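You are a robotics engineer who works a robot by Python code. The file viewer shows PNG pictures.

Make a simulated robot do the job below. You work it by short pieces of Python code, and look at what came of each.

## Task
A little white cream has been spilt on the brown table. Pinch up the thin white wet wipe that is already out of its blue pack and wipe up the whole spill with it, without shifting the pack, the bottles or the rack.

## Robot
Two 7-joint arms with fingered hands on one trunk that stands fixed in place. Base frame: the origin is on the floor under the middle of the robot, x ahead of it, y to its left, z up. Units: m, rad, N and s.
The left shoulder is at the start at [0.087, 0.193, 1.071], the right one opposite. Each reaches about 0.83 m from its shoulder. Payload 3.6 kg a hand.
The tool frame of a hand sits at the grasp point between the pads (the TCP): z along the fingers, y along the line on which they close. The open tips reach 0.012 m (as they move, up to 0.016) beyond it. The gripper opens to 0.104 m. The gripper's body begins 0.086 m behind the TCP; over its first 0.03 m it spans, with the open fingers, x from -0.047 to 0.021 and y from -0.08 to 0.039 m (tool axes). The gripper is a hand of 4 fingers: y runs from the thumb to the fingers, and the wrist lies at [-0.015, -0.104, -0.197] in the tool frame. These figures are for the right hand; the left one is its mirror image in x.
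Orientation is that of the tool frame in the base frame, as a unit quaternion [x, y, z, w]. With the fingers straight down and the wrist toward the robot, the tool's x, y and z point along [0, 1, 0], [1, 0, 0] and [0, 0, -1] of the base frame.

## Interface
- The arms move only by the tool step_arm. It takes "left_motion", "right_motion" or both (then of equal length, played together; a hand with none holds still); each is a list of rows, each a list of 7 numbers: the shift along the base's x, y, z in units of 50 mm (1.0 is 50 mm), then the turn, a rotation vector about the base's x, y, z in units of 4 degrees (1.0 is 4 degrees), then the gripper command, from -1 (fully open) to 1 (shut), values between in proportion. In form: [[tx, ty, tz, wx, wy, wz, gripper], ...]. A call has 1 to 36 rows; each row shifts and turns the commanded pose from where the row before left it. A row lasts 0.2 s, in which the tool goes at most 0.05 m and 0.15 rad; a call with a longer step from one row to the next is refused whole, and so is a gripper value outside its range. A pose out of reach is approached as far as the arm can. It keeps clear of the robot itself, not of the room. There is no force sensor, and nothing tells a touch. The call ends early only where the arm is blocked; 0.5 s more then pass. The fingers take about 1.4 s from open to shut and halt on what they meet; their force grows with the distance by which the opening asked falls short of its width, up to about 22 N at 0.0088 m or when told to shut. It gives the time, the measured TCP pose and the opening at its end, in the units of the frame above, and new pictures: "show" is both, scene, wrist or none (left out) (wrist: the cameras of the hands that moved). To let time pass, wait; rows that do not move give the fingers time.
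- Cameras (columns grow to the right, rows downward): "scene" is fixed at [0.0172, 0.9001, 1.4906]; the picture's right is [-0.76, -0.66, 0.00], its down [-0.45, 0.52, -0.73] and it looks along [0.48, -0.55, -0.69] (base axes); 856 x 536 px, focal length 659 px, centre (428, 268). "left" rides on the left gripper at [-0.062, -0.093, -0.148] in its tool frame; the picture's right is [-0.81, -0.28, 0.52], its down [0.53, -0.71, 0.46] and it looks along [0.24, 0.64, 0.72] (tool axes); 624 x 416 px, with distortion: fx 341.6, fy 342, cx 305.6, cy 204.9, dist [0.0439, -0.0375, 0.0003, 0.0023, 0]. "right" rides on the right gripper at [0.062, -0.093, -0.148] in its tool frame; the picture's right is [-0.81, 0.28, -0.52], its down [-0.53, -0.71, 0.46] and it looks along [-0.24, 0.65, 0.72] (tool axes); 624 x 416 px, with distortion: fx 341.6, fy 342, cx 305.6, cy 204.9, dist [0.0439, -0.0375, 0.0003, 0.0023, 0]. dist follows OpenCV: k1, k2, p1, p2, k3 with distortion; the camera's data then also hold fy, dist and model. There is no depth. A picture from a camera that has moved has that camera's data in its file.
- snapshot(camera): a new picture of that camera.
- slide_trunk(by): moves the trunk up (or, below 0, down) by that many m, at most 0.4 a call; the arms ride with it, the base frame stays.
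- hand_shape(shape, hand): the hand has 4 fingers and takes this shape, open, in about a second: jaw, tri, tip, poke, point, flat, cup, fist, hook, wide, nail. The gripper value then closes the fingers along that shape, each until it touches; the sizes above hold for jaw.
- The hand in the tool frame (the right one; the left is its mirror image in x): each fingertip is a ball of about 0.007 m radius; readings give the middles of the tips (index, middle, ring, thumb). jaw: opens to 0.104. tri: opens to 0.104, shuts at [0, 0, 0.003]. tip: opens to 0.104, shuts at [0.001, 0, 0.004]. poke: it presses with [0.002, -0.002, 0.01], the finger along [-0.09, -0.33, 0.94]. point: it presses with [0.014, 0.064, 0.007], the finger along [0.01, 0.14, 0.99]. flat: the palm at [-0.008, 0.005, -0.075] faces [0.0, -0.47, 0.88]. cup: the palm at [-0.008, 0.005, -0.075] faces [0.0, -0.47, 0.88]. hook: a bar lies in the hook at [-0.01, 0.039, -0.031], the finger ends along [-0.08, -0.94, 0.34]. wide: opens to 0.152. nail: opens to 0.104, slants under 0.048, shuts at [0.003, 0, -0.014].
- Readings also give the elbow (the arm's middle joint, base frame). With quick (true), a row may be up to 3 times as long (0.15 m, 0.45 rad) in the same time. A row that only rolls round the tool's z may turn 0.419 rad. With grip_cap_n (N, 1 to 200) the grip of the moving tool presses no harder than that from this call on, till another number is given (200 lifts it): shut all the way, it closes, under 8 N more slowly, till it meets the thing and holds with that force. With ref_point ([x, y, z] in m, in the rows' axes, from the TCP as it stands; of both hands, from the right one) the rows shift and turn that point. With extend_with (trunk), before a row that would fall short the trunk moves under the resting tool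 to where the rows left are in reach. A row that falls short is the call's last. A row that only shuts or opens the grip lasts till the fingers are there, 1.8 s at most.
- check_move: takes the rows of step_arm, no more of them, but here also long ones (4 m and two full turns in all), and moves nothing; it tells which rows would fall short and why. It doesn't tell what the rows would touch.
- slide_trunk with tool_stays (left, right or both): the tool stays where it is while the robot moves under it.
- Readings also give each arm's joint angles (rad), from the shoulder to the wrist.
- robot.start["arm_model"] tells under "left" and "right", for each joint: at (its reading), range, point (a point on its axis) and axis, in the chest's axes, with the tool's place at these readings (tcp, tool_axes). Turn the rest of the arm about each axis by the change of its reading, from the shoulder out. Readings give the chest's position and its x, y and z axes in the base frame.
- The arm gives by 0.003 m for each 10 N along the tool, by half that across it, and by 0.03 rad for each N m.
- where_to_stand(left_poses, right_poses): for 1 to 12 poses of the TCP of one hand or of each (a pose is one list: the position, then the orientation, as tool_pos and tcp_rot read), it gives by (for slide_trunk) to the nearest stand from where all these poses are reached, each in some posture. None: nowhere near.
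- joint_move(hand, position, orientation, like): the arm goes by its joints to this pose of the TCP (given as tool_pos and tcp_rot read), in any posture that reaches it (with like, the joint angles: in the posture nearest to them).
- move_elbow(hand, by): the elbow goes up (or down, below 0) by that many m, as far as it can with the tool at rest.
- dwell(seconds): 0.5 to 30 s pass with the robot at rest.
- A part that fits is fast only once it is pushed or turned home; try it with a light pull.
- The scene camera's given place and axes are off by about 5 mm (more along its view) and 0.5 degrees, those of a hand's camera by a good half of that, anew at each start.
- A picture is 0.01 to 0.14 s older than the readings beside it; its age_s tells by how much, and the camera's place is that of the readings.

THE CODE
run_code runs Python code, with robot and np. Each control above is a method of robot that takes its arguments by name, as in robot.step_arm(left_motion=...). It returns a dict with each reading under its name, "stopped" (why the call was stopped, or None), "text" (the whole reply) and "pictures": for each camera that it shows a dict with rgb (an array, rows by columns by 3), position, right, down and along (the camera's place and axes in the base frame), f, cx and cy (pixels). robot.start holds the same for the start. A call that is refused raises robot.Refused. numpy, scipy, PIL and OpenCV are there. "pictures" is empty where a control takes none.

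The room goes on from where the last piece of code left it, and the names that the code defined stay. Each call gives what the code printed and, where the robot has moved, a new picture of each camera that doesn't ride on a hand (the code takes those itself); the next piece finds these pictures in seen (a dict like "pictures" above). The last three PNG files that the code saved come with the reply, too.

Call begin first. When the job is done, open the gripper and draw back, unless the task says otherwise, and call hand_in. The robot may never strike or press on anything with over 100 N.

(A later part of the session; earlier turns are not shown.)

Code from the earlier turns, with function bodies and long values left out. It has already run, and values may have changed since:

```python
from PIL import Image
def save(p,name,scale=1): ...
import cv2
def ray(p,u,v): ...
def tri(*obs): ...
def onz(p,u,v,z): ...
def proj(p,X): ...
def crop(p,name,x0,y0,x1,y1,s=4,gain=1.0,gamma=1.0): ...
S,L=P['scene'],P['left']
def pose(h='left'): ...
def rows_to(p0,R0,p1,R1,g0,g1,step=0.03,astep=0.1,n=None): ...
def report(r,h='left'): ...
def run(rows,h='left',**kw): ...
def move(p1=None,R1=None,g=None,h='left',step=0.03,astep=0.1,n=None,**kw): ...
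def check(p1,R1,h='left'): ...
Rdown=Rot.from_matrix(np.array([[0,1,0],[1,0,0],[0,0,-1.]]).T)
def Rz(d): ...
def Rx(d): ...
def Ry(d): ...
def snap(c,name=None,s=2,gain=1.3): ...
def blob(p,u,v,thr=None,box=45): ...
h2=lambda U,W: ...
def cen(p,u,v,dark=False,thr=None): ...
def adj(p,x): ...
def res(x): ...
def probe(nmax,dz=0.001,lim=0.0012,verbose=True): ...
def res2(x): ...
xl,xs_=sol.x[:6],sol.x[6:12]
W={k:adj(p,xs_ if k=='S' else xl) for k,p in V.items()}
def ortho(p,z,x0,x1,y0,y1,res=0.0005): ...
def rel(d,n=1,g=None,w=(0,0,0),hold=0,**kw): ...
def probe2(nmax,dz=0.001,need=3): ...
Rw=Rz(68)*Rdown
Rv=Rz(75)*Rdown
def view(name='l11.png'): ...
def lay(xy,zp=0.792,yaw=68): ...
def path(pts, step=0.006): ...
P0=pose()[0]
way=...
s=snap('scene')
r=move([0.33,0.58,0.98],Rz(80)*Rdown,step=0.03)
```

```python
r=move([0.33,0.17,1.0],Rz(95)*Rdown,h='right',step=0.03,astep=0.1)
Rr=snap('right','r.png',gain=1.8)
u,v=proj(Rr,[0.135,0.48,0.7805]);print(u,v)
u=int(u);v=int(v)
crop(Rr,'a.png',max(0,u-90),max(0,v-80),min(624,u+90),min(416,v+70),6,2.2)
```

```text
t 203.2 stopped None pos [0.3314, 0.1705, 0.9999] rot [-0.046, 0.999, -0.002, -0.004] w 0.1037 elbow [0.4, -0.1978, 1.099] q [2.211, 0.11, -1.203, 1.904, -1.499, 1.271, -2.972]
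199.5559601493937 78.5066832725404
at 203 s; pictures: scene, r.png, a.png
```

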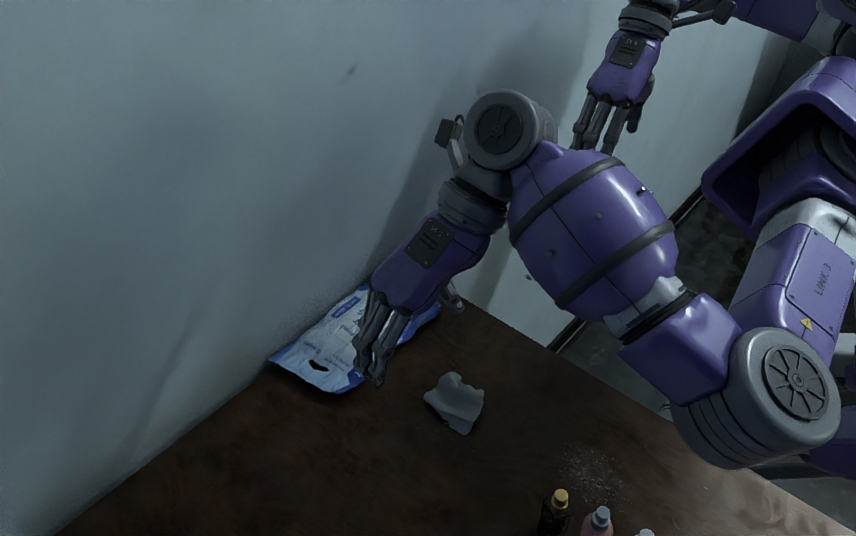

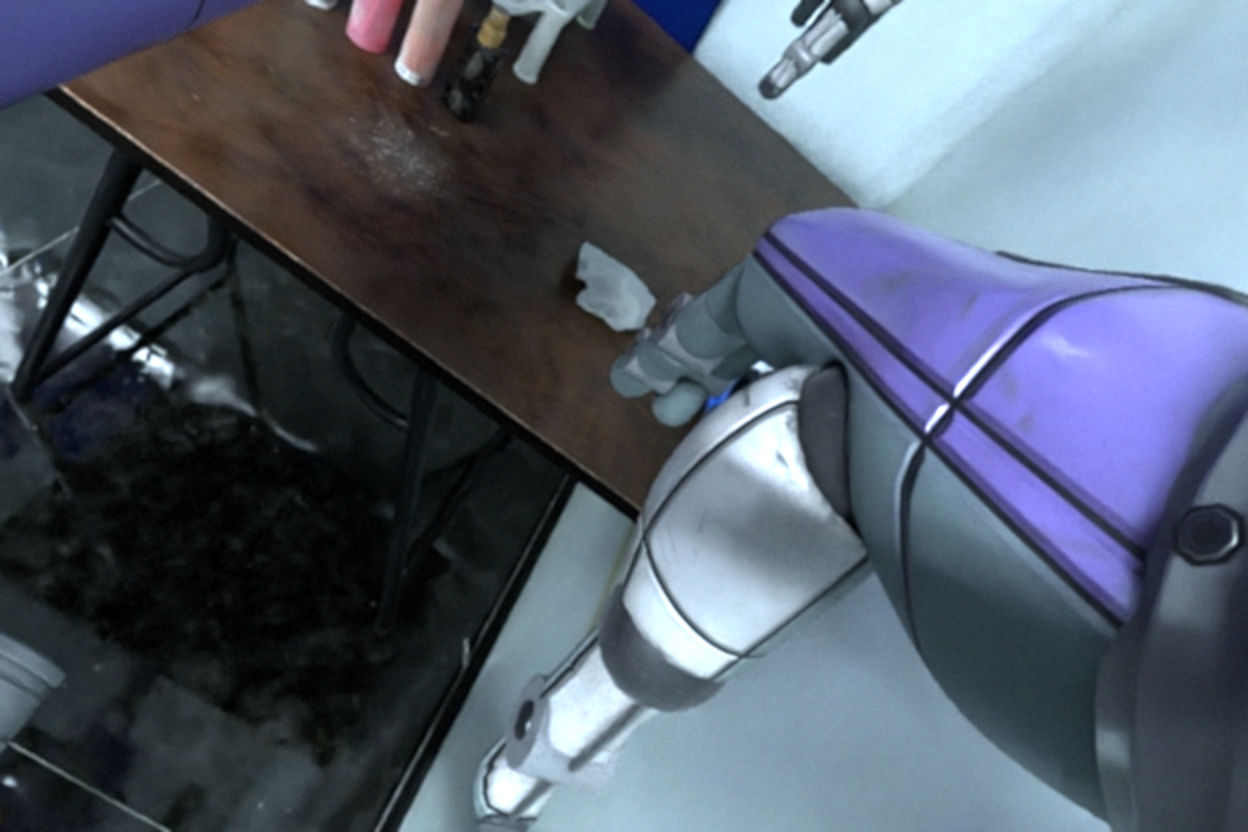

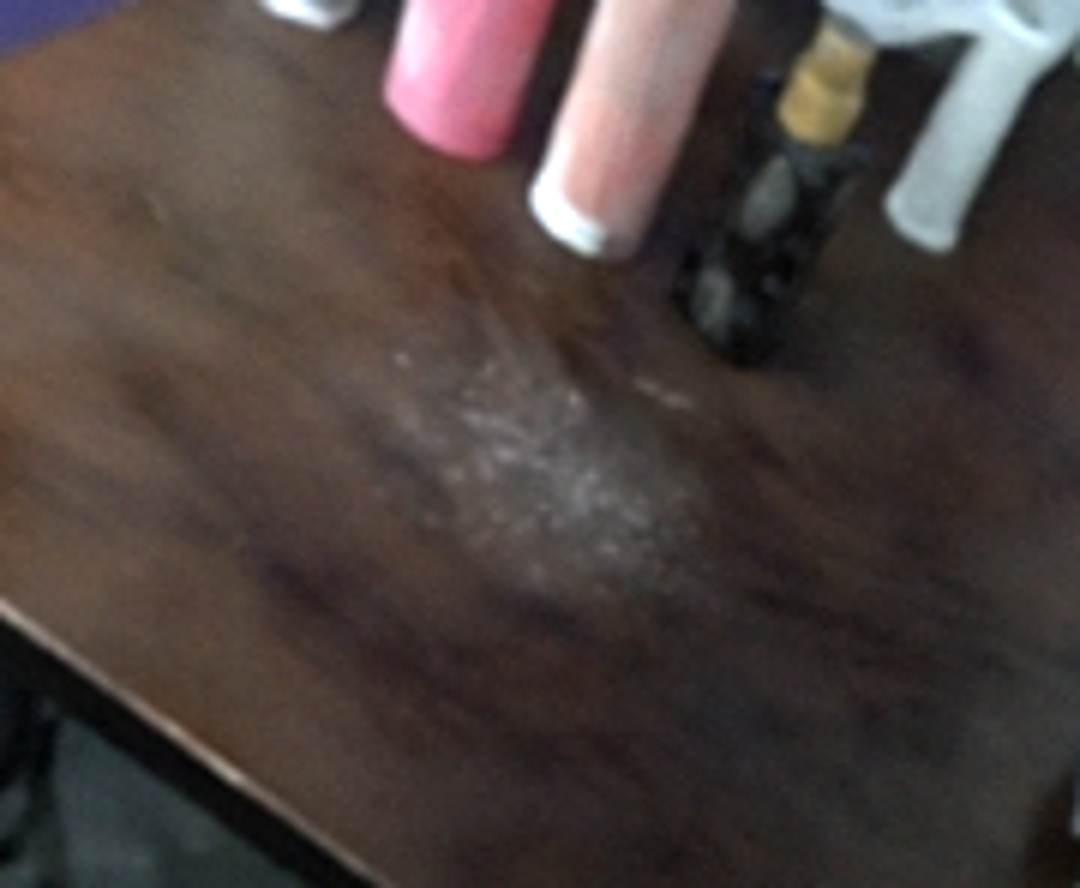

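```python
r=move([0.42,0.03,1.035],Rdown,h='right',step=0.03,astep=0.1)
r=move([0.33,0.6,0.995],Rz(88)*Rdown)
Lf=snap('left')
a=ortho(W['L2'],0.86,0.0,0.25,0.6,0.85,0.0006);b=ortho(adj(Lf,xl),0.86,0.0,0.25,0.6,0.85,0.0006)
Image.fromarray(np.clip(np.hstack([a,b])*1.5,0,255).astype(np.uint8)).save('b.png')
r=move([0.33,0.42,1.0],Rz(10)*Rdown)
r=robot.dwell(seconds=2)
s=snap('scene')
def shift(box):
    x0,y0,x1,y1=box
    t=cv2.cvtColor(S['rgb'],cv2.COLOR_RGB2GRAY)[y0:y1,x0:x1];im=cv2.cvtColor(s['rgb'],cv2.COLOR_RGB2GRAY)[y0-8:min(536,y1+8),x0-8:x1+8]
    m=cv2.matchTemplate(im,t,cv2.TM_CCOEFF_NORMED);_,mx,_,loc=cv2.minMaxLoc(m);return loc[0]-8,loc[1]-8,round(mx,3)
print('pack',shift((290,360,375,398)),shift((410,290,445,325)),'bottles',shift((540,485,578,530)),shift((582,502,620,532)),shift((630,524,660,535)))
Image.fromarray(np.clip(np.vstack([S['rgb'][250:536,200:700],s['rgb'][250:536,200:700]])*2.0,0,255).astype(np.uint8)).resize((1000,1144),Image.BICUBIC).save('a.png')
```

```text
t 207.1 stopped None pos [0.4202, 0.0294, 1.0362] rot [0.709, 0.706, -0.002, 0.004] w 0.1037 elbow [0.3619, -0.2697, 1.2058] q [2.588, 0.333, -1.401, 2.108, -1.705, 1.77, -1.398]
t 207.9 stopped None pos [0.332, 0.5992, 0.9948] rot [0.016, 1.0, 0.001, 0.002] w 0.1017 elbow [0.0541, 0.5034, 1.0621] q [-0.534, 1.367, 1.593, 1.908, 0.922, -1.998, 1.368]
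t 211.1 stopped None pos [0.3289, 0.4202, 1.0018] rot [0.641, 0.768, 0.002, 0.0] w 0.1017 elbow [0.0048, 0.4872, 1.0192] q [-0.356, 1.166, 1.653, 2.335, 1.52, -1.651, 0.494]
pack (0, 0, 0.995) (0, 0, 0.88) bottles (0, 0, 0.978) (0, 0, 0.844) (0, 0, 0.989)
at 213 s; pictures: scene, b.png, a.png
```

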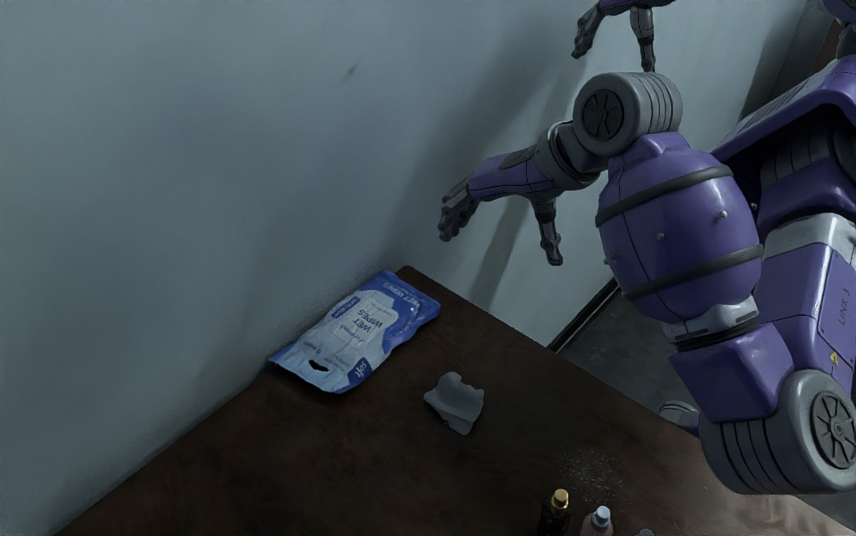

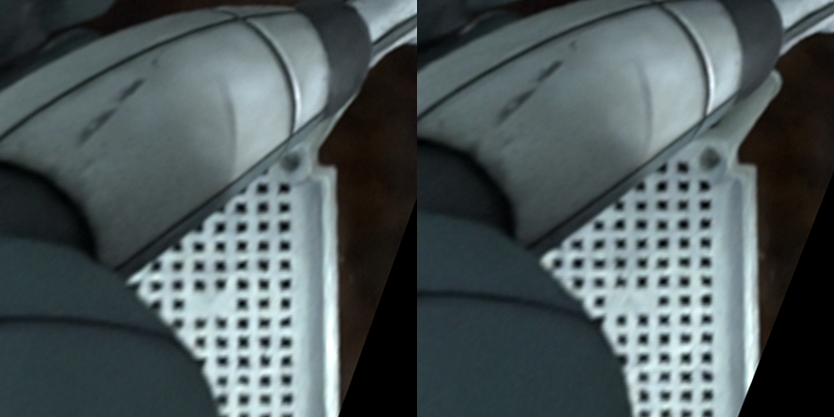

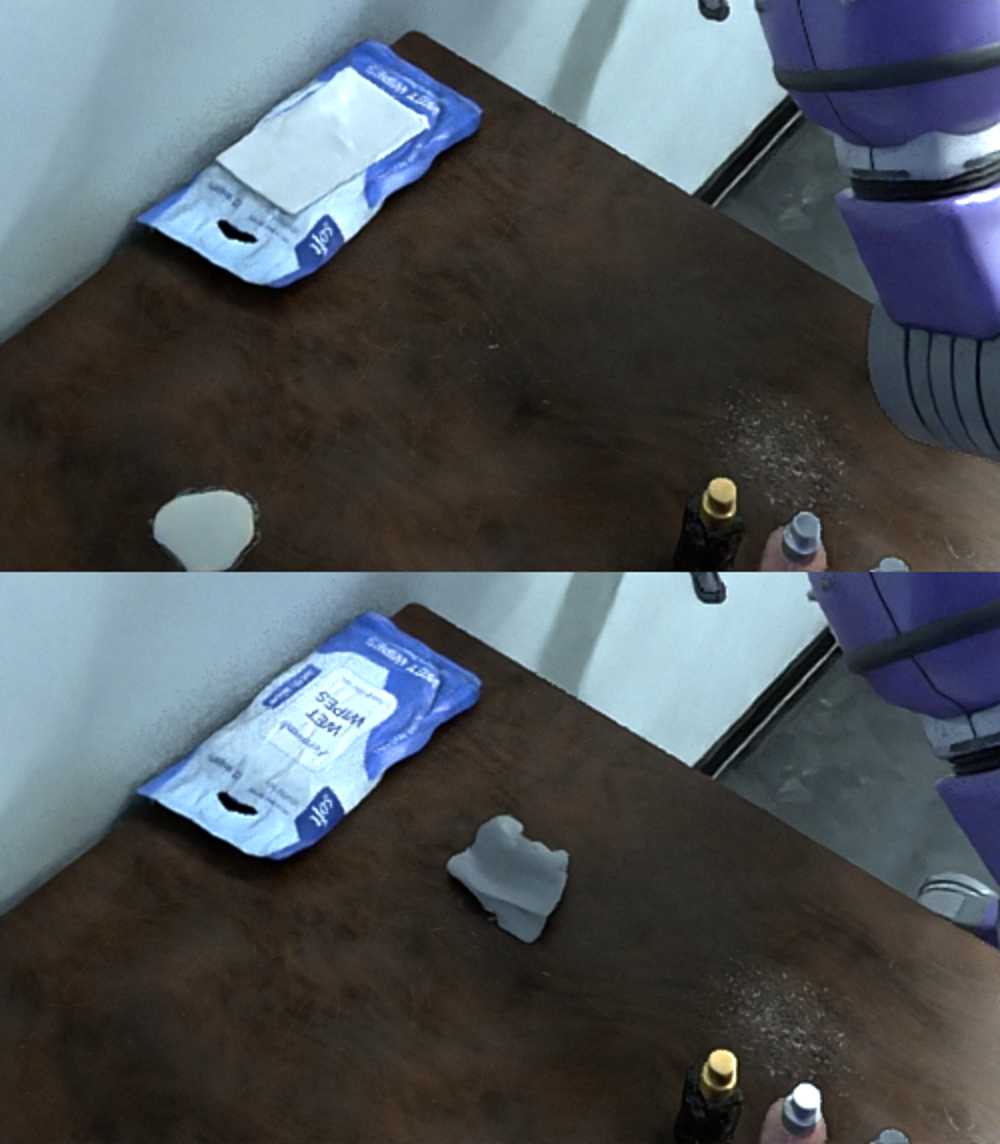

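Request:
hand_in()

```text
Handed in.
```

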